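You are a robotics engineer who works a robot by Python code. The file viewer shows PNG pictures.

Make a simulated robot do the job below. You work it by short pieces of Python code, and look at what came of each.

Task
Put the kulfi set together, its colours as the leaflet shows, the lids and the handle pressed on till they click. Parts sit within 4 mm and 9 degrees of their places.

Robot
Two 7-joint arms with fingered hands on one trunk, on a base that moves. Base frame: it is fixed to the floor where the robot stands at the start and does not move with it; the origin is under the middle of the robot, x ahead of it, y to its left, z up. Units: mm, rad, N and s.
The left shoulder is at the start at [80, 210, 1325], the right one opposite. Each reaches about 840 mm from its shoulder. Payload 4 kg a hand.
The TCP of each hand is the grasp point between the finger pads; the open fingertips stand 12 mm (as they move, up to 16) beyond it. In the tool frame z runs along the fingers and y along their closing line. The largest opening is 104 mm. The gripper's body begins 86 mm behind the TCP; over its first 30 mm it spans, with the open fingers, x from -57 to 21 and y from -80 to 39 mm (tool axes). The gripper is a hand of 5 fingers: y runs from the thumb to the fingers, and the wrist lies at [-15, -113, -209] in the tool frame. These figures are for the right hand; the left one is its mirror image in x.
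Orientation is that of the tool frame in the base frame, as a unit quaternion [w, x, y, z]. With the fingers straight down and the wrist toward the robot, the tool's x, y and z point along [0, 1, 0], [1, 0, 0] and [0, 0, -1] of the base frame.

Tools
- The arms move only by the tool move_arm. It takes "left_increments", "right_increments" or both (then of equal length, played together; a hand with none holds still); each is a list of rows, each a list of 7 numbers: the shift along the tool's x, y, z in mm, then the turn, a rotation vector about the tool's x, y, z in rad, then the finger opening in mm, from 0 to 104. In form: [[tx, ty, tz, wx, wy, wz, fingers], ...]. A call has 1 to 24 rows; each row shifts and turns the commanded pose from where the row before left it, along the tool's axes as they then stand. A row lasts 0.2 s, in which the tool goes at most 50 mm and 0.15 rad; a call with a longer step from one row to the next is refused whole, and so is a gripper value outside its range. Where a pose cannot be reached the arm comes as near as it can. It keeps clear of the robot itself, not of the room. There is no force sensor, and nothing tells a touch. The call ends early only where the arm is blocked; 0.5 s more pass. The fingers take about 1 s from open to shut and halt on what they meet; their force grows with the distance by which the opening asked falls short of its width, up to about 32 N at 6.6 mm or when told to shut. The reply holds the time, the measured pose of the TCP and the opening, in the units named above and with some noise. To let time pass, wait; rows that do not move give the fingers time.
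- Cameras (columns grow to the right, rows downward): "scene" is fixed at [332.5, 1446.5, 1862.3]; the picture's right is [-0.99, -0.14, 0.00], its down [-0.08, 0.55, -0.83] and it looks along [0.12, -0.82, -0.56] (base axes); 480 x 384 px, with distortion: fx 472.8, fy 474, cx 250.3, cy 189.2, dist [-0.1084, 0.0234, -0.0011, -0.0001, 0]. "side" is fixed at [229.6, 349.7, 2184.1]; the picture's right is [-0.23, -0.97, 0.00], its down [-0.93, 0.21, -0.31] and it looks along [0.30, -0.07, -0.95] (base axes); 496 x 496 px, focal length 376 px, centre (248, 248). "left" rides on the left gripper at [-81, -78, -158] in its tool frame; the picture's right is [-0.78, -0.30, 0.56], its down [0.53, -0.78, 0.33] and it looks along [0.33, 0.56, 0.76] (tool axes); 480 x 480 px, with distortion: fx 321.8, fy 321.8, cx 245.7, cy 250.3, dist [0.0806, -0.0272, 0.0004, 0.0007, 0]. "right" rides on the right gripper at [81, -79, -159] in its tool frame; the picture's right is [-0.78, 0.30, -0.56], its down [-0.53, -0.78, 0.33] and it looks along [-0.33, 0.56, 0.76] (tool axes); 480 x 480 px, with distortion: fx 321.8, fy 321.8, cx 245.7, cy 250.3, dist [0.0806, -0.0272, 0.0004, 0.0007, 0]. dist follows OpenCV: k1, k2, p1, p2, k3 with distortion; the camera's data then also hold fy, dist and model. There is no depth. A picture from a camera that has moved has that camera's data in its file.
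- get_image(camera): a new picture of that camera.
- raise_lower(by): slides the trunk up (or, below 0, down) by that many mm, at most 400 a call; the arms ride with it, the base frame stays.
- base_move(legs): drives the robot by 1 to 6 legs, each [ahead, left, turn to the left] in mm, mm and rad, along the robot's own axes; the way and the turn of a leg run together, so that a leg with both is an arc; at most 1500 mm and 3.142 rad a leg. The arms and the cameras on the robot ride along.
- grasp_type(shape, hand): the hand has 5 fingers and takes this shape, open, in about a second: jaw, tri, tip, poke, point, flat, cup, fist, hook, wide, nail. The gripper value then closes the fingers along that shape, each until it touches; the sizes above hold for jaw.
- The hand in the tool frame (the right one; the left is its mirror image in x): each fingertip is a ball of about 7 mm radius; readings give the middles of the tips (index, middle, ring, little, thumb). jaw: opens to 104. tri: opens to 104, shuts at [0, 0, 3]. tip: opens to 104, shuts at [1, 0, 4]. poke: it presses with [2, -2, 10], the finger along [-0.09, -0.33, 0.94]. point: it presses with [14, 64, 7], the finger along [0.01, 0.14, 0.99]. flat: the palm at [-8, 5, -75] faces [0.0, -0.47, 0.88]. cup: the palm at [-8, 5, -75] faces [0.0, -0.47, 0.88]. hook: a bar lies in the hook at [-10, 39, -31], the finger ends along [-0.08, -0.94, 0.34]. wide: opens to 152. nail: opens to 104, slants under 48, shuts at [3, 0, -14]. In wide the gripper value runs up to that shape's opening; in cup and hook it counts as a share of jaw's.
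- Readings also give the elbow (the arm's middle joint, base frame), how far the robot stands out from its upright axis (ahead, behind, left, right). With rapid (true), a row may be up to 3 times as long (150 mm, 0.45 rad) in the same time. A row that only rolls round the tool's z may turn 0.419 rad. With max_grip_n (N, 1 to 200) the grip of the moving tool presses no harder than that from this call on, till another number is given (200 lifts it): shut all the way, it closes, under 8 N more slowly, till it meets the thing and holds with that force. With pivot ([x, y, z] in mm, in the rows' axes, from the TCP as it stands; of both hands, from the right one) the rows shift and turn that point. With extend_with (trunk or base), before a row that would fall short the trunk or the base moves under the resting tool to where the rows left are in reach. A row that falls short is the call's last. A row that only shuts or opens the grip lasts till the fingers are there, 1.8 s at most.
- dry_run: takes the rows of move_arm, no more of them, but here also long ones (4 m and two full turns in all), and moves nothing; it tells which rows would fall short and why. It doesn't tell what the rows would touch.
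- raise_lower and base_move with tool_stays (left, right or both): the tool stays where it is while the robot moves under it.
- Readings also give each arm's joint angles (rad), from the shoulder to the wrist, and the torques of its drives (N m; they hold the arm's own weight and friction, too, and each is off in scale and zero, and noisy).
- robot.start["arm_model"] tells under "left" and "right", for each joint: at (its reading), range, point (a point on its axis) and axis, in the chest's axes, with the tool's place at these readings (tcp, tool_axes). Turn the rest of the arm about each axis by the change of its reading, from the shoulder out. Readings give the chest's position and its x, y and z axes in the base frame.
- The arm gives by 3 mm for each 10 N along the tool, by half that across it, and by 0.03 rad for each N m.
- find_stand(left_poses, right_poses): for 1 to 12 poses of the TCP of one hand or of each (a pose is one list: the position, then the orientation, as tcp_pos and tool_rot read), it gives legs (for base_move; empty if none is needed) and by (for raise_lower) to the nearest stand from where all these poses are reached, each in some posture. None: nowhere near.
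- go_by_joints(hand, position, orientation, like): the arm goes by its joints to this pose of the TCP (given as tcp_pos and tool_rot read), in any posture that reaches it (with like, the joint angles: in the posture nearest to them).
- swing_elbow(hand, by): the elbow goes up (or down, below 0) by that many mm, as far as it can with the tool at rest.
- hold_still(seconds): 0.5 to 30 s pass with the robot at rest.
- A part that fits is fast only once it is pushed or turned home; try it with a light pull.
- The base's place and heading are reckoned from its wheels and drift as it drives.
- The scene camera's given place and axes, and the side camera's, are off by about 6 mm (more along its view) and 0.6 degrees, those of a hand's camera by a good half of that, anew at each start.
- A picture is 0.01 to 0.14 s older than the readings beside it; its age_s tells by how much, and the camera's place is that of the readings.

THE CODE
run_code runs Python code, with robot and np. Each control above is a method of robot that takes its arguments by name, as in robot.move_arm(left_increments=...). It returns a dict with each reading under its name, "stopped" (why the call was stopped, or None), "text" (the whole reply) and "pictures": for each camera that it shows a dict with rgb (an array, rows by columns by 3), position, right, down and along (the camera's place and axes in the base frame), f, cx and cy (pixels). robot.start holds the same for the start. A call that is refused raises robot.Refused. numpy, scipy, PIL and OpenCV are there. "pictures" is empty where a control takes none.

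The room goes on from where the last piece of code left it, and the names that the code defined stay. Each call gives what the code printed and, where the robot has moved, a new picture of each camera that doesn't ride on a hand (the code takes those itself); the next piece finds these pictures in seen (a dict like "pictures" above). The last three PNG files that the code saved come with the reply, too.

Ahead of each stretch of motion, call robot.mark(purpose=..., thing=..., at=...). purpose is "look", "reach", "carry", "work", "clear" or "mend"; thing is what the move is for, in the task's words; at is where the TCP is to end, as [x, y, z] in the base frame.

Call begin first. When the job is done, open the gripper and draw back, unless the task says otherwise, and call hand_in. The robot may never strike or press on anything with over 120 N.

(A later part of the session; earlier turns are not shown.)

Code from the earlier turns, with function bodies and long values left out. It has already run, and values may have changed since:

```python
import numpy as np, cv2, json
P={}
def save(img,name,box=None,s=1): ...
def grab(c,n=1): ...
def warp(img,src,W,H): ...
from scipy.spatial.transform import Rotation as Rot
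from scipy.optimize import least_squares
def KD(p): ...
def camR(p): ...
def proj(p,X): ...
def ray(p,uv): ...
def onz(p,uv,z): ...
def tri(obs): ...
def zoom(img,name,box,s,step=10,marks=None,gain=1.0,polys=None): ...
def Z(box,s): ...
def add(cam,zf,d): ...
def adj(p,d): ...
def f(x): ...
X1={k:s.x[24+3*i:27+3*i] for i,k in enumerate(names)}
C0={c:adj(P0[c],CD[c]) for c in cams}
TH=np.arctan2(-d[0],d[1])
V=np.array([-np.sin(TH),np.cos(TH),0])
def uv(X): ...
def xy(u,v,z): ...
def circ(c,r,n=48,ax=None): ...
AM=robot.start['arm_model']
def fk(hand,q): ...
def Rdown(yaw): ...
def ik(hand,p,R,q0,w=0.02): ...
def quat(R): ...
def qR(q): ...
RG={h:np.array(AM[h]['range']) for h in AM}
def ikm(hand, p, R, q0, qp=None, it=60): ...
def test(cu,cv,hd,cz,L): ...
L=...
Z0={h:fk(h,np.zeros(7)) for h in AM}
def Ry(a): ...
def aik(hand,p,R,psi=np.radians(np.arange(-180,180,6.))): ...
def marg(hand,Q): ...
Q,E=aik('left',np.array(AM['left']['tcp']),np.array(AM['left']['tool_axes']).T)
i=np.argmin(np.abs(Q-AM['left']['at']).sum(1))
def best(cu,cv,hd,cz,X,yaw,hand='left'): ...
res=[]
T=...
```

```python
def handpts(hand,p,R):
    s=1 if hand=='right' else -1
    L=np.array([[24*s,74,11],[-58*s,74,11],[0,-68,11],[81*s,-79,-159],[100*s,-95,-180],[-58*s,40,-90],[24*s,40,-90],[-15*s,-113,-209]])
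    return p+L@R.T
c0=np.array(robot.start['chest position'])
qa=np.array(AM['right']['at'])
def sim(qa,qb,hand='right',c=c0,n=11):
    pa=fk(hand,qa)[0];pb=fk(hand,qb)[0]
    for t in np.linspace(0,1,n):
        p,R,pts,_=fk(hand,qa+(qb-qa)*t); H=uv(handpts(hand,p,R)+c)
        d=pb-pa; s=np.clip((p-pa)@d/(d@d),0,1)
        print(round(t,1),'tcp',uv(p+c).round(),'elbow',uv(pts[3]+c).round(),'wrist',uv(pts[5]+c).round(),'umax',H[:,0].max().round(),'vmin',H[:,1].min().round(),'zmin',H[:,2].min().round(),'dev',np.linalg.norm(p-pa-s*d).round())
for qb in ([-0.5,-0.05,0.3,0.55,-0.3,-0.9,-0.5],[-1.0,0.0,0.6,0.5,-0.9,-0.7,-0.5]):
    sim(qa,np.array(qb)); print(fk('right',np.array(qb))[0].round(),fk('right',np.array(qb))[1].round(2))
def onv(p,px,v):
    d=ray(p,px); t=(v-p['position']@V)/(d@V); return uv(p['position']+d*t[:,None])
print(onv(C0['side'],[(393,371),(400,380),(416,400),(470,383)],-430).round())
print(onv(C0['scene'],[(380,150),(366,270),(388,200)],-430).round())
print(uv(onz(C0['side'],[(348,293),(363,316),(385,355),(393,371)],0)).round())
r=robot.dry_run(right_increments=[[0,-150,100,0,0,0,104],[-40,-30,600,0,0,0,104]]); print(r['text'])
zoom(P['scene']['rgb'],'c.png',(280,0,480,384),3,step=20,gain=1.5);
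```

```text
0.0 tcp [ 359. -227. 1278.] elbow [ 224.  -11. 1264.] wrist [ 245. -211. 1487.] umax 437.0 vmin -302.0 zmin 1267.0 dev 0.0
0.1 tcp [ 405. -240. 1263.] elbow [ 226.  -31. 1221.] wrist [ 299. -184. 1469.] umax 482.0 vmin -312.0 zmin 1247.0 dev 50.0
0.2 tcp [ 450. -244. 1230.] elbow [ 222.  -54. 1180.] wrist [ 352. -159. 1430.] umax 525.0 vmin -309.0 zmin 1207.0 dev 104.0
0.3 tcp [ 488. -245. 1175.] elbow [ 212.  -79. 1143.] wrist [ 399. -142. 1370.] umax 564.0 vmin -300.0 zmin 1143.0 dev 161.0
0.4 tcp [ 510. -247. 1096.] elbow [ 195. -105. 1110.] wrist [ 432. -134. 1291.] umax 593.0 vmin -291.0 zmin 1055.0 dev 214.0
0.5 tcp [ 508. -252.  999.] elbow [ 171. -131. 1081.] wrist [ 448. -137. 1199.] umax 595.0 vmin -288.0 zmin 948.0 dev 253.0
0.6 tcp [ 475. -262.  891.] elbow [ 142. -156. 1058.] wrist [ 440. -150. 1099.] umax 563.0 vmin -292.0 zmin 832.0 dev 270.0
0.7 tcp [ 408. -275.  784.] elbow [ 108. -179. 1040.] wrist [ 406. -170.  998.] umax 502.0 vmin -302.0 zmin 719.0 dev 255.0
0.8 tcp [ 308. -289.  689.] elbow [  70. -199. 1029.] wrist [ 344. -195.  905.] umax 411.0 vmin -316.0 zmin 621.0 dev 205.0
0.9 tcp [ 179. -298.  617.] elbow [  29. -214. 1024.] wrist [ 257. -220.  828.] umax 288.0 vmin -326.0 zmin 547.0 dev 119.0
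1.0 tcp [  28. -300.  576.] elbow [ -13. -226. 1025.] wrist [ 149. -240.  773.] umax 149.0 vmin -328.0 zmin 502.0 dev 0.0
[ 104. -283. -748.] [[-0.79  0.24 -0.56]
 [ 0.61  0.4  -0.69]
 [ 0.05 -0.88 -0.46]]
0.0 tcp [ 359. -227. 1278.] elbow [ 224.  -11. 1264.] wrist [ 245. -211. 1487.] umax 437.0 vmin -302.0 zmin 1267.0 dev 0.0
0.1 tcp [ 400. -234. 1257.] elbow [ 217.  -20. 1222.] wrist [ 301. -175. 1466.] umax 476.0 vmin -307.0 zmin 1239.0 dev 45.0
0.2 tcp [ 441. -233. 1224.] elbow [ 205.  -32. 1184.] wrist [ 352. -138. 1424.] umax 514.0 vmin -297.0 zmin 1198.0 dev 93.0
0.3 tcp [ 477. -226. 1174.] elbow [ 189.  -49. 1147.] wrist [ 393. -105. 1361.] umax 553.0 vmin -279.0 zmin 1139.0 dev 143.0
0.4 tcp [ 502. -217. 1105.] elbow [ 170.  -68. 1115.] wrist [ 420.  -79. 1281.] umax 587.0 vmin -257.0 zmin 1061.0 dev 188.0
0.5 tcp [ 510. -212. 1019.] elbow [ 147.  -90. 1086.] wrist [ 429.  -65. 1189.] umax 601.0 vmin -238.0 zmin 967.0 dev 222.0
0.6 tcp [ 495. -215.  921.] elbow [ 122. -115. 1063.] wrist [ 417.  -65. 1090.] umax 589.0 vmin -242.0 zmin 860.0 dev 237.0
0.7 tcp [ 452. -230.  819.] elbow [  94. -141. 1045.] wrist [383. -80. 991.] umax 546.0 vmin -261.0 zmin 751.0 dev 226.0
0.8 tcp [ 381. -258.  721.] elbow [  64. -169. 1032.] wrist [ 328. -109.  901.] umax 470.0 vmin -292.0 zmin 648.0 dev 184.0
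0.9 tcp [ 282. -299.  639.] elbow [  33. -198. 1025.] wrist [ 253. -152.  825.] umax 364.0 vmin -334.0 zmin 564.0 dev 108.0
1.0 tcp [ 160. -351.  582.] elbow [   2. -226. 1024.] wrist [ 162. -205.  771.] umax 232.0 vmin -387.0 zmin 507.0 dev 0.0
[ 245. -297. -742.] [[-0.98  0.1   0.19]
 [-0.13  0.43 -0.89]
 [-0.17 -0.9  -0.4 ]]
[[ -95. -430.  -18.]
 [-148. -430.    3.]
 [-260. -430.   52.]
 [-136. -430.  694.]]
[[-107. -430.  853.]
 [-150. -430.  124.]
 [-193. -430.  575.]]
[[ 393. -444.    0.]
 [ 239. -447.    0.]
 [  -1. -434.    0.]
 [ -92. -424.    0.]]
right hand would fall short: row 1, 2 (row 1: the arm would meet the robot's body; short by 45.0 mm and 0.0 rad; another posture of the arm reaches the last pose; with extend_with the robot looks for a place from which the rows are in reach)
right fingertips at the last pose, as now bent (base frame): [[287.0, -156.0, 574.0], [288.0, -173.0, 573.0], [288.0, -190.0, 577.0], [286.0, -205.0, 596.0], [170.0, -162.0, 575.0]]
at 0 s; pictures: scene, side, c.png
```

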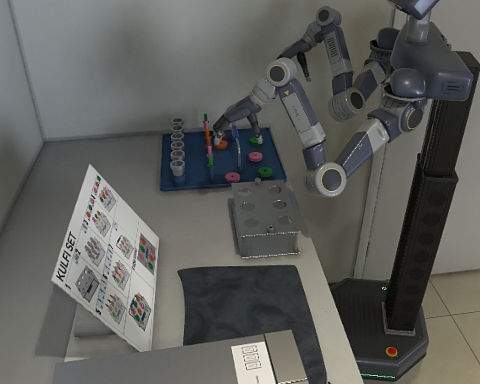

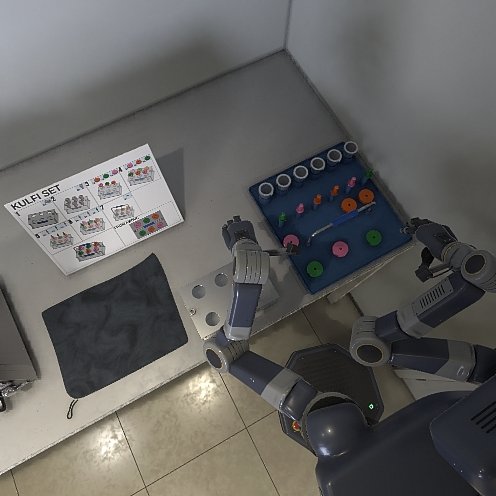

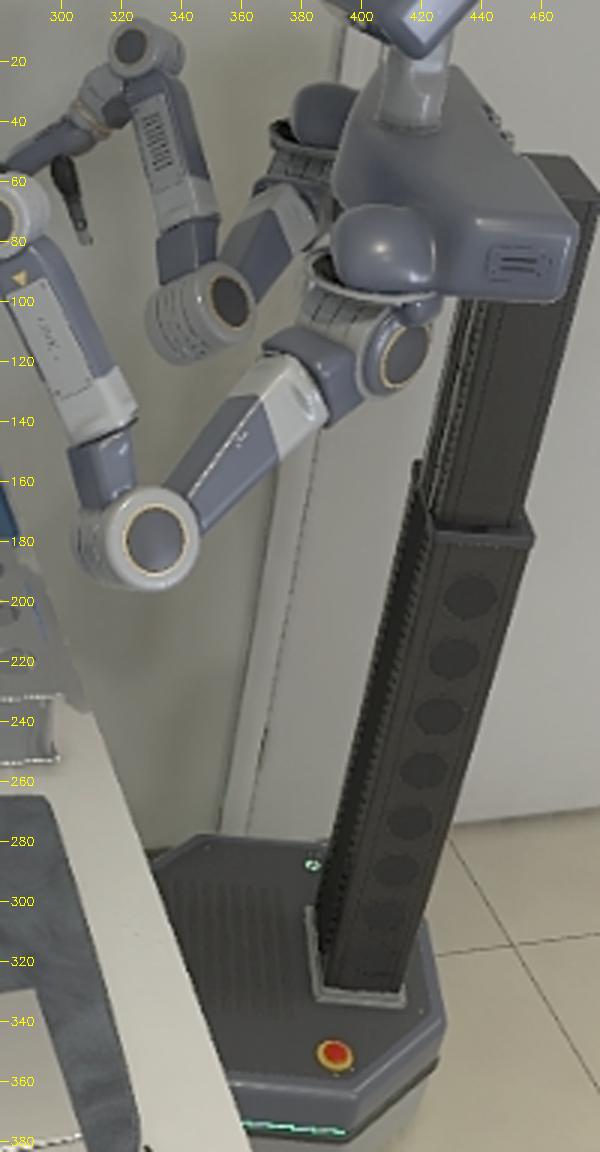

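```python
A=[robot.get_image(camera='left') for i in range(6)]
print(A[0]['text'])
print(np.array([a['pictures']['left']['position'] for a in A]), np.array([a['pictures']['left']['along'] for a in A]))
from scipy.spatial.transform import Slerp
def rows_from(p0,R0,poses,ws):
    rows=[];p,R=np.array(p0,float),R0
    for (pp,RR),w in zip(poses,ws):
        rows.append([*map(float,R.T@(pp-p)),*map(float,Rot.from_matrix(R.T@RR).as_rotvec()),float(w)]); p,R=pp,RR
    return rows
pR=np.array(robot.start['right_tcp_pos']);RR0=qR(robot.start['right_tool_rot'])
WtR=np.array([-15,-113,-209.])
W0=pR+RR0@WtR; print(W0)
poses=[];ws=[]
way=np.array([[*W0,0],[296,-140,1400,0.22],[290,-145,1300,0.45],[275,-150,1180,0.5],[250,-160,1050,0.5],[200,-170,900,0.5],[150,-180,775,0.5]])
from scipy.interpolate import PchipInterpolator
s=np.r_[0,np.cumsum(np.linalg.norm(np.diff(way[:,:3],axis=0),axis=1))]
F=PchipInterpolator(s,way)
for t in np.linspace(0,s[-1],19)[1:]:
    w=F(t); R=Ry(w[3])@RR0; p=w[:3]-R@WtR; poses.append((p,R)); ws.append(max(30,104-t*0.4))
    H=uv(handpts('right',p,R)); 
    Q,E=aik('right',p-c0,R); m=marg('right',Q); ok=m>0
    print(p.round(),'umax',H[:,0].max().round(),'vmin',H[:,1].min().round(),'psi ok',np.arange(-180,180,6)[ok][[0,-1]],ok.sum())
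rowsR=rows_from(pR,RR0,poses,ws)
print(np.abs(np.array(rowsR)[:,:3]).max(), np.linalg.norm(np.array(rowsR)[:,:3],axis=1).max())
print(robot.dry_run(right_increments=rowsR)['text'])
```

```text
taken
[[ 451.8  205.5 1399.9]
 [ 451.8  205.5 1399.9]
 [ 451.8  205.5 1399.9]
 [ 451.8  205.5 1399.9]
 [ 451.8  205.5 1399.9]
 [ 451.8  205.5 1399.9]] [[ 0.5546  0.3335 -0.7624]
 [ 0.5546  0.3335 -0.7624]
 [ 0.5546  0.3335 -0.7624]
 [ 0.5546  0.3335 -0.7624]
 [ 0.5546  0.3335 -0.7624]
 [ 0.5546  0.3335 -0.7624]]
[ 298.69174034 -135.20825966 1486.0604194 ]
[ 387. -123. 1225.] umax 416.0 vmin -297.0 psi ok [-114  114] 19
[ 363. -125. 1177.] umax 390.0 vmin -292.0 psi ok [-114  114] 19
[ 336. -127. 1130.] umax 360.0 vmin -286.0 psi ok [-120  120] 22
[ 309. -129. 1086.] umax 341.0 vmin -282.0 psi ok [-126  126] 25
[ 296. -131. 1045.] umax 330.0 vmin -281.0 psi ok [-132  132] 29
[ 286. -133. 1005.] umax 321.0 vmin -281.0 psi ok [-144  144] 37
[ 277. -135.  964.] umax 313.0 vmin -280.0 psi ok [-144  144] 44
[ 270. -137.  924.] umax 306.0 vmin -280.0 psi ok [-132  132] 35
[ 263. -140.  884.] umax 299.0 vmin -281.0 psi ok [-126  126] 31
[ 256. -143.  844.] umax 290.0 vmin -283.0 psi ok [-114  114] 25
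[ 246. -146.  805.] umax 281.0 vmin -283.0 psi ok [-108  108] 21
[ 235. -149.  766.] umax 269.0 vmin -283.0 psi ok [-90  90] 14
Traceback (most recent call last):
  File "code12", line 23, in <module>
    print(p.round(),'umax',H[:,0].max().round(),'vmin',H[:,1].min().round(),'psi ok',np.arange(-180,180,6)[ok][[0,-1]],ok.sum())
                                                                                     ~~~~~~~~~~~~~~~~~~~~~~~~~^^^^^^^^
IndexError: index 0 is out of bounds for axis 0 with size 0
at 0 s; pictures: none, as the robot has not moved
```

```python
way=np.array([[*W0,0],[296,-140,1400,0.2],[290,-145,1300,0.38],[275,-150,1180,0.35],[245,-160,1050,0.22],[200,-170,910,0.05],[160,-180,800,-0.1]])
s=np.r_[0,np.cumsum(np.linalg.norm(np.diff(way[:,:3],axis=0),axis=1))]
F=PchipInterpolator(s,way); poses=[];ws=[]; qprev=qa
for t in np.linspace(0,s[-1],19)[1:]:
    w=F(t); R=Ry(w[3])@RR0; p=w[:3]-R@WtR; poses.append((p,R)); ws.append(max(30,104-t*0.4))
    H=uv(handpts('right',p,R)); 
    Q,E=aik('right',p-c0,R); m=marg('right',Q); ok=m>0
    qprev,e,pts=ikm('right',p-c0,R,qprev,it=8)
    print(p.round(),'umax',H[:,0].max().round(),'vmin',H[:,1].min().round(),qprev.round(2),round(e,1),(pts[3]+c0).round(),''.join('#' if o else '.' for o in ok))
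rowsR=rows_from(pR,RR0,poses,ws)
print(np.linalg.norm(np.array(rowsR)[:,:3],axis=1).max())
print(robot.dry_run(right_increments=rowsR)['text'])
```

```text
[ 389. -123. 1228.] umax 419.0 vmin -298.0 [-1.13  1.34  0.82  2.11 -1.3  -1.96 -0.71] 0.0 [ 191.   57. 1244.] ...........########....................###########..........
[ 369. -125. 1181.] umax 396.0 vmin -294.0 [-1.21  1.28  0.98  2.18 -1.29 -1.9  -0.73] 0.0 [ 164.   62. 1229.] ...........########....................###########..........
[ 347. -127. 1137.] umax 372.0 vmin -289.0 [-1.3   1.22  1.15  2.22 -1.25 -1.84 -0.73] 0.0 [ 138.   64. 1215.] ..........##########...................############.........
[ 325. -129. 1094.] umax 352.0 vmin -285.0 [-1.38  1.17  1.34  2.25 -1.18 -1.78 -0.72] 0.0 [ 114.   63. 1203.] .........############.................##############........
[ 316. -131. 1054.] umax 344.0 vmin -285.0 [-1.45  1.12  1.53  2.25 -1.06 -1.68 -0.7 ] 0.0 [  92.   60. 1192.] ........##############...............################.......
[ 313. -133. 1015.] umax 341.0 vmin -286.0 [-1.52  1.07  1.71  2.24 -0.92 -1.56 -0.69] 0.0 [  73.   55. 1183.] ......###################.........#####################.....
[ 311. -134.  977.] umax 337.0 vmin -286.0 [-1.59  1.03  1.89  2.2  -0.79 -1.44 -0.68] 0.0 [  57.   50. 1176.] ......########################...######################.....
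[ 308. -136.  939.] umax 333.0 vmin -287.0 [-1.63  1.01  2.05  2.14 -0.67 -1.3  -0.7 ] 0.0 [  47.   47. 1172.] .......#####################..........################......
[ 308. -139.  901.] umax 330.0 vmin -289.0 [-1.66  0.99  2.19  2.07 -0.55 -1.16 -0.74] 0.0 [  42.   44. 1169.] .........##################............#############........
[ 309. -142.  865.] umax 332.0 vmin -293.0 [-1.67  0.96  2.31  1.99 -0.41 -1.02 -0.81] 0.0 [  40.   41. 1164.] ..........################..............###########.........
[ 309. -145.  830.] umax 333.0 vmin -296.0 [-1.68  0.93  2.41  1.9  -0.27 -0.9  -0.89] 0.0 [  40.   36. 1156.] ............##############...............########...........
[ 308. -148.  795.] umax 332.0 vmin -299.0 [-1.69  0.88  2.5   1.79 -0.13 -0.79 -0.99] 0.0 [  40.   29. 1146.] ..............##########.................######.............
[ 307. -150.  761.] umax 331.0 vmin -301.0 [-1.71  0.82  2.57  1.67  0.04 -0.68 -1.1 ] 2.6 [  37.   18. 1133.] ..................###.....................#.................
[ 304. -153.  728.] umax 329.0 vmin -304.0 [-1.76  0.75  2.57  1.55  0.22 -0.58 -1.21] 32.6 [  28.    1. 1117.] ............................................................
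[ 302. -156.  695.] umax 327.0 vmin -306.0 [-1.85  0.67  2.57  1.41  0.44 -0.48 -1.33] 58.4 [  14.  -21. 1100.] ............................................................
[ 299. -159.  664.] umax 324.0 vmin -308.0 [-1.87  0.6   2.57  1.26  0.76 -0.41 -1.61] 75.0 [  16.  -38. 1086.] ............................................................
[ 296. -162.  633.] umax 320.0 vmin -311.0 [-1.87  0.52  2.57  1.08  1.16 -0.39 -2.01] 86.0 [  22.  -56. 1073.] ............................................................
[ 293. -166.  603.] umax 316.0 vmin -313.0 [-1.87  0.42  2.57  0.87  1.58 -0.43 -2.43] 85.5 [  29.  -80. 1058.] ............................................................
53.669912909723614
right hand would fall short: row 14, 15, 16, 17, 18 (row 14: joint 1, 3 at its end (1 is at the shoulder); short by 33.0 mm and 0.052 rad; another posture of the arm reaches the last pose; with extend_with the robot looks for a place from which the rows are in reach)
right fingertips at the last pose, as now bent (base frame): [[350.0, -159.0, 606.0], [351.0, -176.0, 605.0], [351.0, -193.0, 609.0], [347.0, -208.0, 628.0], [234.0, -165.0, 595.0]]
at 0 s; pictures: scene, side
```

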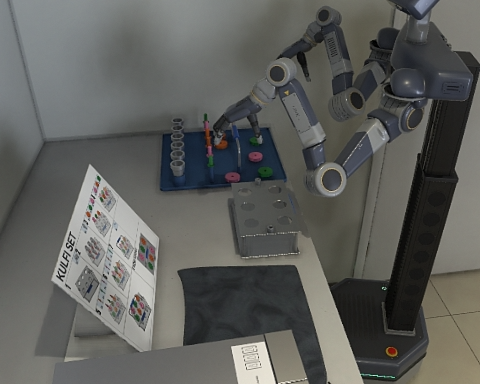

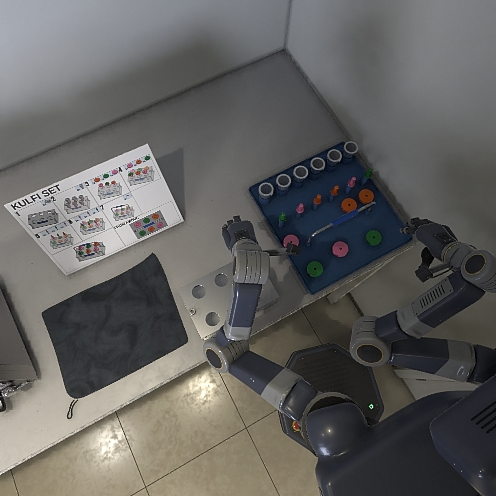

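```python
qmid=np.array([-1.52,1.07,1.71,2.24,-0.92,-1.56,-0.69])
def cost(q):
    p,R,pts,_=fk('right',q); H=uv(handpts('right',p,R)+c0); W=uv(pts[5]+c0)
    return np.r_[0.5*(q-qmid),max(0,H[:,0].max()-170)/10,max(0,-280-H[:,1].min())/10,max(0,pts[3][1]+110)/10,max(0,-225-W[1])/10,max(0,W[0]-110)/10,max(0,q[5]+0.45)*10,max(0,q[2]-2.1)*10,max(0,-1.6-q[0])*10]
qf=least_squares(cost,qmid).x; print(qf.round(2))
sim(qmid,qf)
pm,Rm,_,_=fk('right',qmid)
path=poses[:6]
off=poses[5][0]-pm
for t in np.linspace(0,1,14)[1:]:
    p,R,_,_=fk('right',qmid+(qf-qmid)*t); path.append((p+off,R))
def resample(p0,R0,path,dmax=46,amax=0.135,ease=False):
    ps=np.array([p0]+[p for p,_ in path]); Rs=Rot.from_matrix([R0]+[R for _,R in path])
    dl=np.maximum(np.linalg.norm(np.diff(ps,axis=0),axis=1)/dmax,(Rs[:-1].inv()*Rs[1:]).magnitude()/amax)
    s=np.r_[0,np.cumsum(np.maximum(dl,1e-6))]; n=max(1,int(np.ceil(s[-1]-1e-6)))
    tt=np.linspace(0,s[-1],n+1)[1:]; tt[-1]=s[-1]; SL=Slerp(s,Rs)
    return [(np.array([np.interp(t,s,ps[:,i]) for i in range(3)]),SL(t).as_matrix()) for t in tt]
pathR=resample(pR,RR0,path); print(len(pathR))
qprev=qa
for p,R in pathR:
    qprev,e,pts=ikm('right',p-c0,R,qprev,it=7); H=uv(handpts('right',p,R))
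    print(p.round(),'umax',H[:,0].max().round(),'vmin',H[:,1].min().round(),qprev.round(2),round(e,1),(pts[3]+c0).round())
rowsR=rows_from(pR,RR0,pathR,[max(30,104-20*(i+1)) for i in range(len(pathR))])
print(robot.dry_run(right_increments=rowsR)['text'])
```

```text
[-1.6   0.36  1.41  2.71 -0.78 -2.57 -0.78]
0.0 tcp [ 267. -213. 1017.] elbow [  86.   34. 1183.] wrist [ 234. -218. 1253.] umax 341.0 vmin -287.0 zmin 980.0 dev 0.0
0.1 tcp [ 250. -218. 1023.] elbow [  80.   24. 1164.] wrist [ 223. -223. 1260.] umax 325.0 vmin -292.0 zmin 984.0 dev 5.0
0.2 tcp [ 232. -222. 1029.] elbow [  74.   12. 1146.] wrist [ 211. -227. 1266.] umax 309.0 vmin -295.0 zmin 988.0 dev 8.0
0.3 tcp [ 215. -225. 1035.] elbow [  68.   -0. 1129.] wrist [ 199. -230. 1273.] umax 293.0 vmin -296.0 zmin 994.0 dev 10.0
0.4 tcp [ 198. -226. 1042.] elbow [  62.  -14. 1113.] wrist [ 187. -231. 1280.] umax 277.0 vmin -297.0 zmin 999.0 dev 11.0
0.5 tcp [ 181. -226. 1048.] elbow [  56.  -29. 1098.] wrist [ 174. -231. 1287.] umax 261.0 vmin -295.0 zmin 1004.0 dev 10.0
0.6 tcp [ 163. -225. 1054.] elbow [  50.  -46. 1084.] wrist [ 162. -231. 1293.] umax 244.0 vmin -293.0 zmin 1009.0 dev 9.0
0.7 tcp [ 145. -224. 1060.] elbow [  44.  -63. 1071.] wrist [ 149. -230. 1298.] umax 227.0 vmin -290.0 zmin 1013.0 dev 8.0
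0.8 tcp [ 127. -223. 1065.] elbow [  38.  -81. 1060.] wrist [ 136. -229. 1303.] umax 209.0 vmin -287.0 zmin 1017.0 dev 5.0
0.9 tcp [ 107. -221. 1070.] elbow [  32. -100. 1050.] wrist [ 122. -227. 1308.] umax 190.0 vmin -283.0 zmin 1020.0 dev 3.0
1.0 tcp [  87. -220. 1074.] elbow [  26. -120. 1042.] wrist [ 109. -225. 1312.] umax 170.0 vmin -280.0 zmin 1023.0 dev 0.0
11
[ 394. -123. 1237.] umax 423.0 vmin -298.0 [-1.09  1.34  0.77  2.1  -1.28 -1.99 -0.7 ] 0.0 [ 200.   53. 1243.]
[ 376. -124. 1198.] umax 405.0 vmin -295.0 [-1.16  1.27  0.89  2.16 -1.27 -1.96 -0.71] 0.0 [ 180.   55. 1225.]
[ 358. -126. 1159.] umax 385.0 vmin -291.0 [-1.22  1.2   1.02  2.2  -1.24 -1.93 -0.71] 0.0 [ 158.   55. 1207.]
[ 339. -128. 1121.] umax 363.0 vmin -287.0 [-1.3   1.13  1.17  2.24 -1.18 -1.89 -0.7 ] 0.0 [ 135.   53. 1190.]
[ 322. -130. 1082.] umax 349.0 vmin -285.0 [-1.38  1.06  1.35  2.25 -1.09 -1.83 -0.68] 0.0 [ 110.   49. 1175.]
[ 315. -132. 1039.] umax 343.0 vmin -285.0 [-1.48  0.99  1.55  2.25 -0.94 -1.73 -0.63] 0.0 [  83.   41. 1159.]
[ 298. -142. 1021.] umax 325.0 vmin -290.0 [-1.55  0.95  1.67  2.29 -0.88 -1.69 -0.66] 0.0 [  66.   36. 1153.]
[ 261. -160. 1036.] umax 288.0 vmin -295.0 [-1.55  0.96  1.67  2.4  -0.94 -1.79 -0.79] 0.0 [  64.   37. 1154.]
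[ 223. -171. 1051.] umax 250.0 vmin -292.0 [-1.58  0.97  1.65  2.51 -1.02 -1.87 -0.93] 0.0 [  58.   39. 1157.]
[ 182. -179. 1063.] umax 210.0 vmin -286.0 [-1.63  0.99  1.64  2.57 -1.12 -1.94 -1.07] 13.1 [  46.   40. 1161.]
[ 141. -187. 1073.] umax 170.0 vmin -278.0 [-1.72  1.02  1.65  2.57 -1.22 -1.98 -1.2 ] 40.3 [  22.   40. 1168.]
right hand would fall short: row 10, 11 (row 10: the arm would meet the robot's body; short by 41.0 mm and 0.087 rad; no clear posture reaches the last pose from here; it does with the base -71.0 mm ahead and 71.0 to the left; it does with the tool turned by [-0.07, 0.244, -0.017] rad about the base axes; with extend_with the robot looks for a place from which the rows are in reach)
right fingertips at the last pose, as now bent (base frame): [[184.0, -172.0, 1038.0], [188.0, -188.0, 1037.0], [195.0, -204.0, 1041.0], [207.0, -215.0, 1058.0], [91.0, -201.0, 1103.0]]
at 0 s; pictures: scene, side
```

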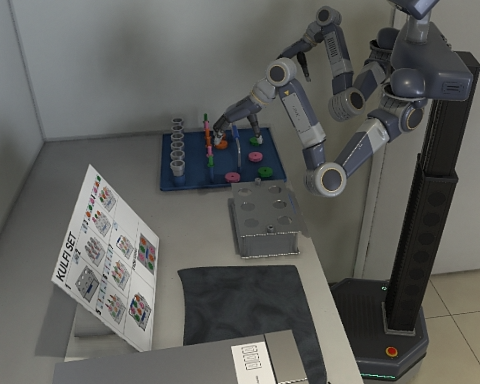

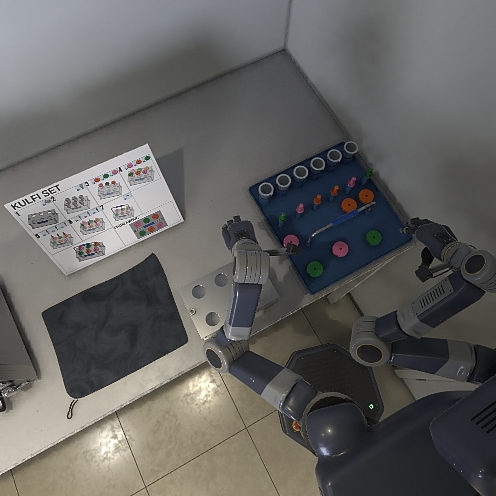

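```python
def cost2(q): return np.r_[cost(q),max(0,q[3]-0.9)*10]
qf=least_squares(cost2,np.array([-1.5,0.3,1.7,0.7,-0.5,-0.8,-0.7])).x; print(qf.round(2))
sim(qmid,qf)
path=poses[:6]
for t in np.linspace(0,1,14)[1:]:
    p,R,_,_=fk('right',qmid+(qf-qmid)*t); path.append((p+off,R))
pathR=resample(pR,RR0,path); print(len(pathR))
qprev=qa
for p,R in pathR:
    qprev,e,pts=ikm('right',p-c0,R,qprev,it=7); H=uv(handpts('right',p,R))
    print(p.round(),'umax',H[:,0].max().round(),'vmin',H[:,1].min().round(),qprev.round(2),round(e,1),(pts[3]+c0).round())
rowsR=rows_from(pR,RR0,pathR,[max(30,104-20*(i+1)) for i in range(len(pathR))])
print(robot.dry_run(right_increments=rowsR[:24])['text'])
```

```text
[-1.56  0.13  2.1   0.34 -0.9  -1.56 -0.68]
0.0 tcp [ 267. -213. 1017.] elbow [  86.   34. 1183.] wrist [ 234. -218. 1253.] umax 341.0 vmin -287.0 zmin 980.0 dev 0.0
0.1 tcp [ 271. -202.  971.] elbow [  80.   20. 1159.] wrist [ 272. -205. 1210.] umax 352.0 vmin -269.0 zmin 924.0 dev 41.0
0.2 tcp [ 262. -194.  922.] elbow [  75.    5. 1137.] wrist [ 300. -193. 1157.] umax 349.0 vmin -255.0 zmin 866.0 dev 76.0
0.3 tcp [ 240. -191.  872.] elbow [  68.  -12. 1116.] wrist [ 315. -183. 1099.] umax 340.0 vmin -245.0 zmin 809.0 dev 104.0
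0.4 tcp [ 208. -191.  825.] elbow [  62.  -31. 1097.] wrist [ 318. -177. 1036.] umax 318.0 vmin -240.0 zmin 757.0 dev 122.0
0.5 tcp [ 165. -196.  784.] elbow [  55.  -52. 1080.] wrist [ 307. -175.  974.] umax 307.0 vmin -241.0 zmin 709.0 dev 129.0
0.6 tcp [ 113. -205.  750.] elbow [  48.  -74. 1065.] wrist [ 285. -178.  913.] umax 285.0 vmin -246.0 zmin 669.0 dev 125.0
0.7 tcp [  56. -216.  726.] elbow [  40.  -97. 1052.] wrist [ 252. -186.  858.] umax 252.0 vmin -253.0 zmin 640.0 dev 108.0
0.8 tcp [  -5. -228.  713.] elbow [  33. -122. 1042.] wrist [ 211. -197.  811.] umax 210.0 vmin -262.0 zmin 625.0 dev 81.0
0.9 tcp [ -66. -240.  712.] elbow [  25. -147. 1034.] wrist [ 162. -211.  774.] umax 162.0 vmin -271.0 zmin 623.0 dev 44.0
1.0 tcp [-126. -251.  721.] elbow [  18. -173. 1028.] wrist [ 110. -225.  746.] umax 110.0 vmin -280.0 zmin 634.0 dev 0.0
21
[ 393. -123. 1236.] umax 423.0 vmin -298.0 [-1.09  1.34  0.78  2.1  -1.28 -1.99 -0.7 ] 0.0 [ 200.   53. 1243.]
[ 375. -125. 1196.] umax 404.0 vmin -295.0 [-1.16  1.27  0.89  2.16 -1.27 -1.96 -0.71] 0.0 [ 179.   55. 1223.]
[ 356. -126. 1156.] umax 383.0 vmin -291.0 [-1.23  1.19  1.03  2.21 -1.23 -1.93 -0.71] 0.0 [ 156.   55. 1205.]
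[ 336. -128. 1117.] umax 361.0 vmin -287.0 [-1.3   1.12  1.19  2.24 -1.17 -1.89 -0.7 ] 0.0 [ 132.   52. 1188.]
[ 321. -130. 1076.] umax 348.0 vmin -285.0 [-1.39  1.05  1.37  2.25 -1.07 -1.82 -0.67] 0.0 [ 106.   47. 1171.]
[ 314. -132. 1032.] umax 342.0 vmin -285.0 [-1.5   0.97  1.58  2.25 -0.92 -1.71 -0.62] 0.0 [  78.   38. 1155.]
[ 314. -128.  997.] umax 346.0 vmin -278.0 [-1.55  0.93  1.69  2.16 -0.86 -1.64 -0.62] 0.0 [  66.   32. 1147.]
[ 313. -121.  967.] umax 351.0 vmin -267.0 [-1.55  0.9   1.73  2.04 -0.87 -1.61 -0.64] 0.0 [  65.   28. 1142.]
[ 307. -117.  935.] umax 350.0 vmin -257.0 [-1.54  0.88  1.77  1.92 -0.89 -1.58 -0.66] 0.0 [  66.   24. 1136.]
[ 296. -116.  903.] umax 347.0 vmin -249.0 [-1.54  0.84  1.81  1.79 -0.91 -1.56 -0.68] 0.0 [  68.   18. 1129.]
[ 281. -118.  870.] umax 339.0 vmin -243.0 [-1.53  0.81  1.85  1.66 -0.93 -1.54 -0.69] 0.0 [  70.   11. 1121.]
[ 260. -124.  838.] umax 324.0 vmin -240.0 [-1.52  0.76  1.89  1.54 -0.95 -1.52 -0.71] 0.0 [  71.    3. 1112.]
[ 235. -133.  808.] umax 314.0 vmin -239.0 [-1.51  0.72  1.93  1.41 -0.98 -1.51 -0.72] 0.0 [  73.   -7. 1103.]
[ 207. -145.  780.] umax 305.0 vmin -240.0 [-1.5   0.66  1.98  1.28 -1.   -1.5  -0.72] 0.0 [  75.  -19. 1093.]
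[ 174. -160.  756.] umax 290.0 vmin -243.0 [-1.49  0.6   2.02  1.14 -1.03 -1.49 -0.73] 0.0 [  77.  -32. 1082.]
[ 139. -178.  737.] umax 270.0 vmin -247.0 [-1.48  0.54  2.05  1.01 -1.06 -1.49 -0.73] 0.0 [  78.  -47. 1072.]
[ 101. -196.  722.] umax 245.0 vmin -253.0 [-1.46  0.47  2.09  0.87 -1.08 -1.49 -0.72] 0.0 [  79.  -64. 1061.]
[  63. -216.  713.] umax 216.0 vmin -259.0 [-1.45  0.4   2.12  0.74 -1.1  -1.5  -0.72] 0.0 [  79.  -83. 1052.]
[  24. -236.  710.] umax 183.0 vmin -265.0 [-1.43  0.32  2.14  0.6  -1.11 -1.5  -0.71] 0.0 [  78. -104. 1043.]
[ -16. -255.  712.] umax 147.0 vmin -271.0 [-1.41  0.24  2.16  0.46 -1.12 -1.51 -0.7 ] 0.0 [  77. -126. 1036.]
[ -55. -274.  720.] umax 109.0 vmin -278.0 [-1.37  0.15  2.14  0.32 -1.12 -1.53 -0.69] 0.0 [  75. -151. 1030.]
every row is in reach
right fingertips at the last pose, as now bent (base frame): [[-90.0, -257.0, 675.0], [-84.0, -270.0, 666.0], [-74.0, -280.0, 657.0], [-53.0, -281.0, 645.0], [-27.0, -289.0, 768.0]]
at 0 s; pictures: scene, side
```

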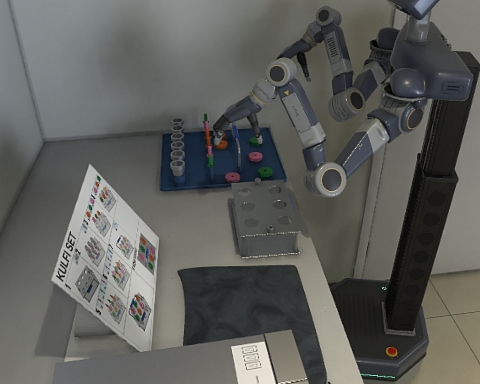

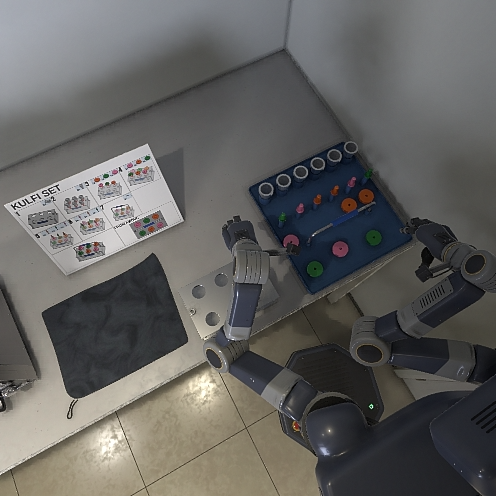

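```python
def show(r,h='left'):
    print('t',r['t'],'stopped',r['stopped'],'uv',uv(r[h+'_tcp_pos']).round(1),'w',r[h+'_width'],'q',np.round(r[h+'_joint angles'],2),'elbow',uv(r[h+'_elbow']).round())
robot.mark(purpose='clear',thing='idle right arm, out of the way of the kulfi set',at=[float(x) for x in pathR[19][0]])
r=robot.move_arm(right_increments=rowsR[:4]); show(r,'right'); print(r['text']); print(r['pictures'].keys())
PR1=grab('right',3); rR1=r
if r['stopped'] is None and uv(r['right_elbow'])[1]>-150:
    r=robot.move_arm(right_increments=rowsR[4:20]); show(r,'right'); print(r['stands out'],r['chest position'])
save(PR1['rgb'],'a.png',s=2)
```

```text
t 2.0 stopped None uv [ 289.6 -213.6 1116. ] w 29.7 q [-1.38  1.31  1.31  2.26 -1.27 -1.7  -0.78] elbow [ 134.   43. 1241.]
t: 2.0
left_tcp_pos: [528.2, 285.7, 1242.2]
left_tool_rot: [0.0, 0.707, 0.707, -0.001]
left_width: 103.6
left_shape: jaw
left_fingertips: [[-5.8, 58.3, 3.2], [10.9, 59.2, 3.9], [28.1, 60.4, 0.1], [44.0, 56.8, -19.1], [0.2, -59.0, 2.5]]
left_joint angles: [0.696, 1.192, -0.557, 1.693, 0.744, -1.946, 0.3]
left_joint torques: [0.62, 12.14, 3.27, 1.96, -0.42, 0.92, 0.13]
left_elbow: [281.8, 397.2, 1201.2]
right_tcp_pos: [336.0, -128.8, 1116.0]
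right_tool_rot: [-0.108, 0.699, 0.699, -0.11]
right_width: 29.7
right_shape: jaw
right_fingertips: [[5.9, 21.0, 4.2], [-11.0, 20.6, 3.6], [-26.4, 23.5, 0.1], [-43.0, 25.0, -12.1], [0.2, -20.5, 2.9]]
right_joint angles: [-1.379, 1.306, 1.314, 2.26, -1.269, -1.7, -0.777]
right_joint torques: [0.95, 8.93, -4.17, 0.13, 0.34, 0.44, -0.14]
right_elbow: [117.7, 77.6, 1241.4]
right joints allow a turn about the tool's z of: [2.618, -1.571]
trunk travel left (down, up): [-700.0, 140.0]
robot x, y, heading: [3.9, 2.6, -0.0]
stands out: [605.0, 270.0, 466.0, 284.0]
chest position: [2.5, 0.8, 1325.5]
chest axes: [[1.0, 0.0, -0.0022], [0.0, 1.0, -0.0013], [0.0022, 0.0013, 1.0]]
dict_keys([])
t 6.4 stopped None uv [ -82.4 -240.3  711.2] w 30.3 q [-1.4   0.24  2.17  0.46 -1.14 -1.5  -0.7 ] elbow [  39. -143. 1036.]
[605.0, 270.0, 465.0, 283.0] [2.6, 0.8, 1325.8]
at 6 s; pictures: scene, side, a.png
```

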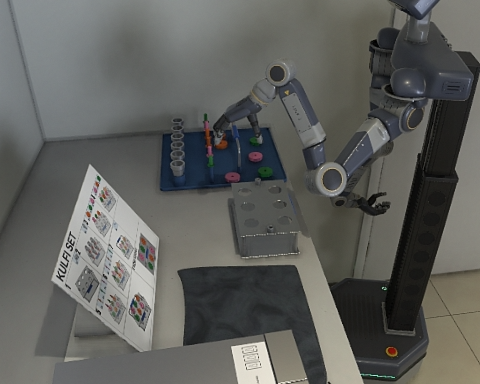

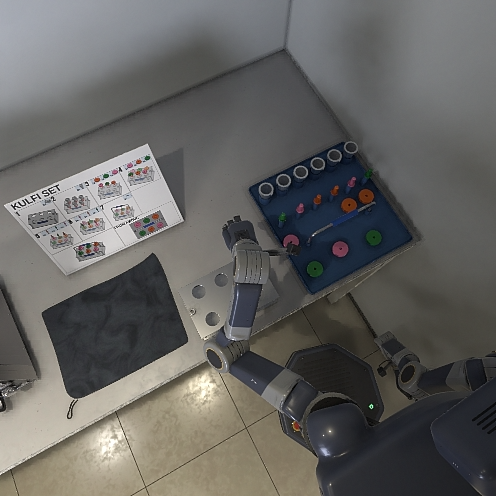

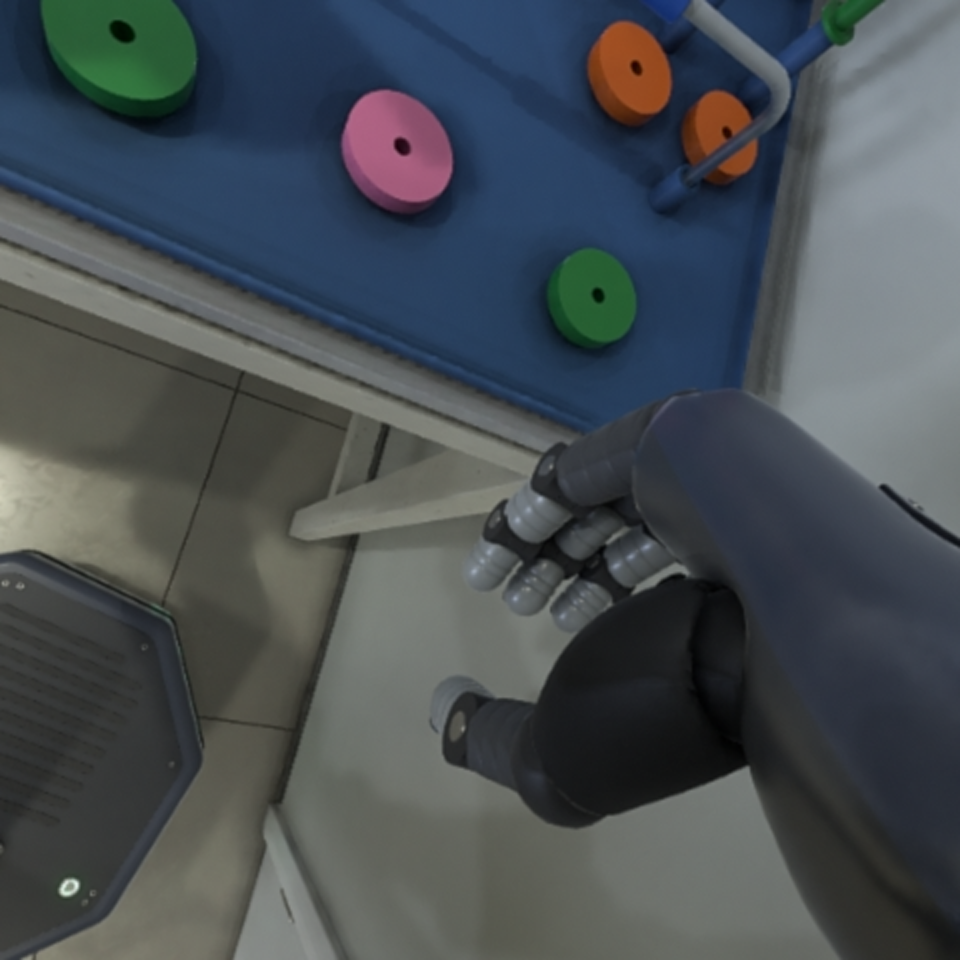

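```python
X1['H']=(X1['gripL']+X1['gripR'])/2; X1['HC']=(X1['KL']+X1['KR'])/2
T=[('M6',[-6,70],[-45,-55]),('gA',[-5,110],[0,-20,-40]),('oB',[-5,110],[-90]),('FL',[5,110],[-40,-20,0,20]),('FR',[5,110],[-60,-45,-30,-15,0]),('FM',[5,110],[-60,-45,-30,-15,0]),('HC',[60,110],[0]),('H',[0,100],[0])]
res=[]
for hd in [0,0.1,0.2]:
  for cu in range(120,230,15):
    for cv in [-85,-70,-55]:
      for cz in [1325,1360,1400,1440]:
        ms=[];ys=[]
        for k,dzs,yaws in T:
            mm=[min(best(cu,cv,hd,cz,X1[k]+[0,0,dz],y)[0] for dz in dzs) for y in yaws]
            ms.append(max(mm)); ys.append(yaws[int(np.argmax(mm))])
            if ms[-1]<0: break
        res.append((round(float(min(ms)),3),hd,cu,cv,cz,np.round(ms,2),ys))
res.sort(key=lambda r:-r[0])
for r_ in res[:14]: print(r_)
```

```text
(0.175, 0.2, 180, -85, 1360, array([0.27, 0.19, 0.84, 0.24, 0.18, 0.18, 0.18, 0.3 ]), [-45, 0, -90, 0, -60, -15, 0, 0])
(0.167, 0, 135, -85, 1400, array([0.31, 0.17, 0.89, 0.32, 0.17, 0.24, 0.26, 0.42]), [-45, 0, -90, 0, -45, -15, 0, 0])
(0.167, 0.1, 165, -85, 1440, array([0.17, 0.24, 0.79, 0.34, 0.17, 0.21, 0.2 , 0.41]), [-45, 0, -90, 0, -45, -15, 0, 0])
(0.163, 0, 120, -85, 1360, array([0.25, 0.16, 0.84, 0.3 , 0.18, 0.21, 0.29, 0.43]), [-45, 0, -90, 20, -30, -15, 0, 0])
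(0.16, 0, 150, -70, 1440, array([0.18, 0.24, 0.79, 0.33, 0.16, 0.2 , 0.19, 0.41]), [-45, 0, -90, 0, -45, -30, 0, 0])
(0.157, 0, 135, -85, 1440, array([0.16, 0.22, 0.79, 0.36, 0.2 , 0.27, 0.26, 0.43]), [-45, 0, -90, 0, -45, -15, 0, 0])
(0.156, 0.1, 165, -70, 1400, array([0.16, 0.22, 0.82, 0.28, 0.16, 0.22, 0.16, 0.35]), [-45, 0, -90, 0, -45, -30, 0, 0])
(0.154, 0.2, 180, -85, 1400, array([0.15, 0.22, 0.83, 0.3 , 0.18, 0.22, 0.19, 0.35]), [-45, 0, -90, 0, -45, -30, 0, 0])
(0.152, 0, 135, -70, 1400, array([0.15, 0.21, 0.83, 0.32, 0.2 , 0.23, 0.22, 0.43]), [-45, 0, -90, 0, -45, -30, 0, 0])
(0.144, 0.1, 150, -70, 1325, array([0.14, 0.21, 0.78, 0.2 , 0.19, 0.16, 0.21, 0.37]), [-45, 0, -90, 20, -45, -15, 0, 0])
(0.143, 0.1, 150, -85, 1325, array([0.31, 0.17, 0.78, 0.24, 0.18, 0.14, 0.25, 0.37]), [-45, 0, -90, 20, -45, -15, 0, 0])
(0.143, 0.1, 150, -85, 1360, array([0.26, 0.17, 0.84, 0.25, 0.14, 0.2 , 0.24, 0.35]), [-45, 0, -90, 0, -60, -15, 0, 0])
(0.142, 0.2, 195, -85, 1400, array([0.33, 0.2 , 0.89, 0.28, 0.14, 0.18, 0.15, 0.34]), [-45, 0, -90, 0, -45, -30, 0, 0])
(0.141, 0.2, 180, -70, 1325, array([0.16, 0.23, 0.79, 0.18, 0.16, 0.14, 0.16, 0.29]), [-45, 0, -90, 0, -45, -15, 0, 0])
at 6 s; pictures: none, as the robot has not moved
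```

```python
robot.mark(purpose='reach',thing='moulds',at=[682.,245.,1317.])
r=robot.raise_lower(by=75); show(r)
r=robot.base_move(legs=[[153.5,-41,0]]); show(r)
r=robot.grasp_type(shape='tri',hand='left'); print(r['text'])
PL=[grab('left',4)]; PL[-1]['r']=r
save(PL[-1]['rgb'],'a.png',s=2)
sc=grab('scene',4); sd=grab('side',4)
zoom(sc['rgb'],'b.png',(130,0,300,170),6,gain=1.4)
zoom(sd['rgb'],'c.png',(160,100,330,370),4,gain=1.3);
```

```text
t 7.9 stopped None uv [ 585.6  134.5 1316.5] w 103.6 q [ 0.7   1.19 -0.56  1.69  0.74 -1.95  0.3 ] elbow [ 374.  302. 1275.]
t 10.0 stopped None uv [ 723.8   54.7 1316.4] w 103.6 q [ 0.7   1.19 -0.56  1.69  0.74 -1.95  0.3 ] elbow [ 511.  225. 1271.]
t: 10.9
left_tcp_pos: [683.1, 245.8, 1316.0]
left_tool_rot: [0.0, 0.705, 0.709, 0.0]
left_width: 102.1
left_shape: tri
left_fingertips: [[-9.1, 57.9, 2.6], [8.6, 58.8, 4.4], [24.3, -8.0, -50.2], [35.6, -9.6, -54.9], [0.2, -59.0, 2.5]]
left_joint angles: [0.695, 1.194, -0.555, 1.691, 0.744, -1.946, 0.3]
left_joint torques: [0.28, 11.43, 3.2, 1.56, -0.46, 1.03, 0.09]
left_elbow: [433.0, 353.4, 1270.9]
right_tcp_pos: [138.8, -296.3, 785.7]
right_tool_rot: [-0.483, 0.139, 0.618, -0.604]
right_width: 30.3
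right_shape: jaw
right_fingertips: [[5.5, 22.3, 3.8], [-11.4, 22.1, 4.7], [-26.4, 23.5, 0.1], [-43.0, 25.0, -12.1], [-0.2, -23.5, 2.8]]
right_joint angles: [-1.41, 0.251, 2.199, 0.473, -1.166, -1.497, -0.707]
right_joint torques: [0.44, 2.35, -0.48, 1.79, -0.22, -1.21, -0.16]
right_elbow: [232.7, -164.4, 1112.2]
trunk travel left (down, up): [-774.0, 66.0]
robot x, y, heading: [152.6, -43.5, 0.004]
stands out: [605.0, 270.0, 465.0, 283.0]
chest position: [156.7, -41.3, 1397.9]
chest axes: [[1.0, 0.0054, -0.0016], [-0.0054, 1.0, -0.0008], [0.0016, 0.0008, 1.0]]
at 11 s; pictures: scene, side, a.png, b.png, c.png
```

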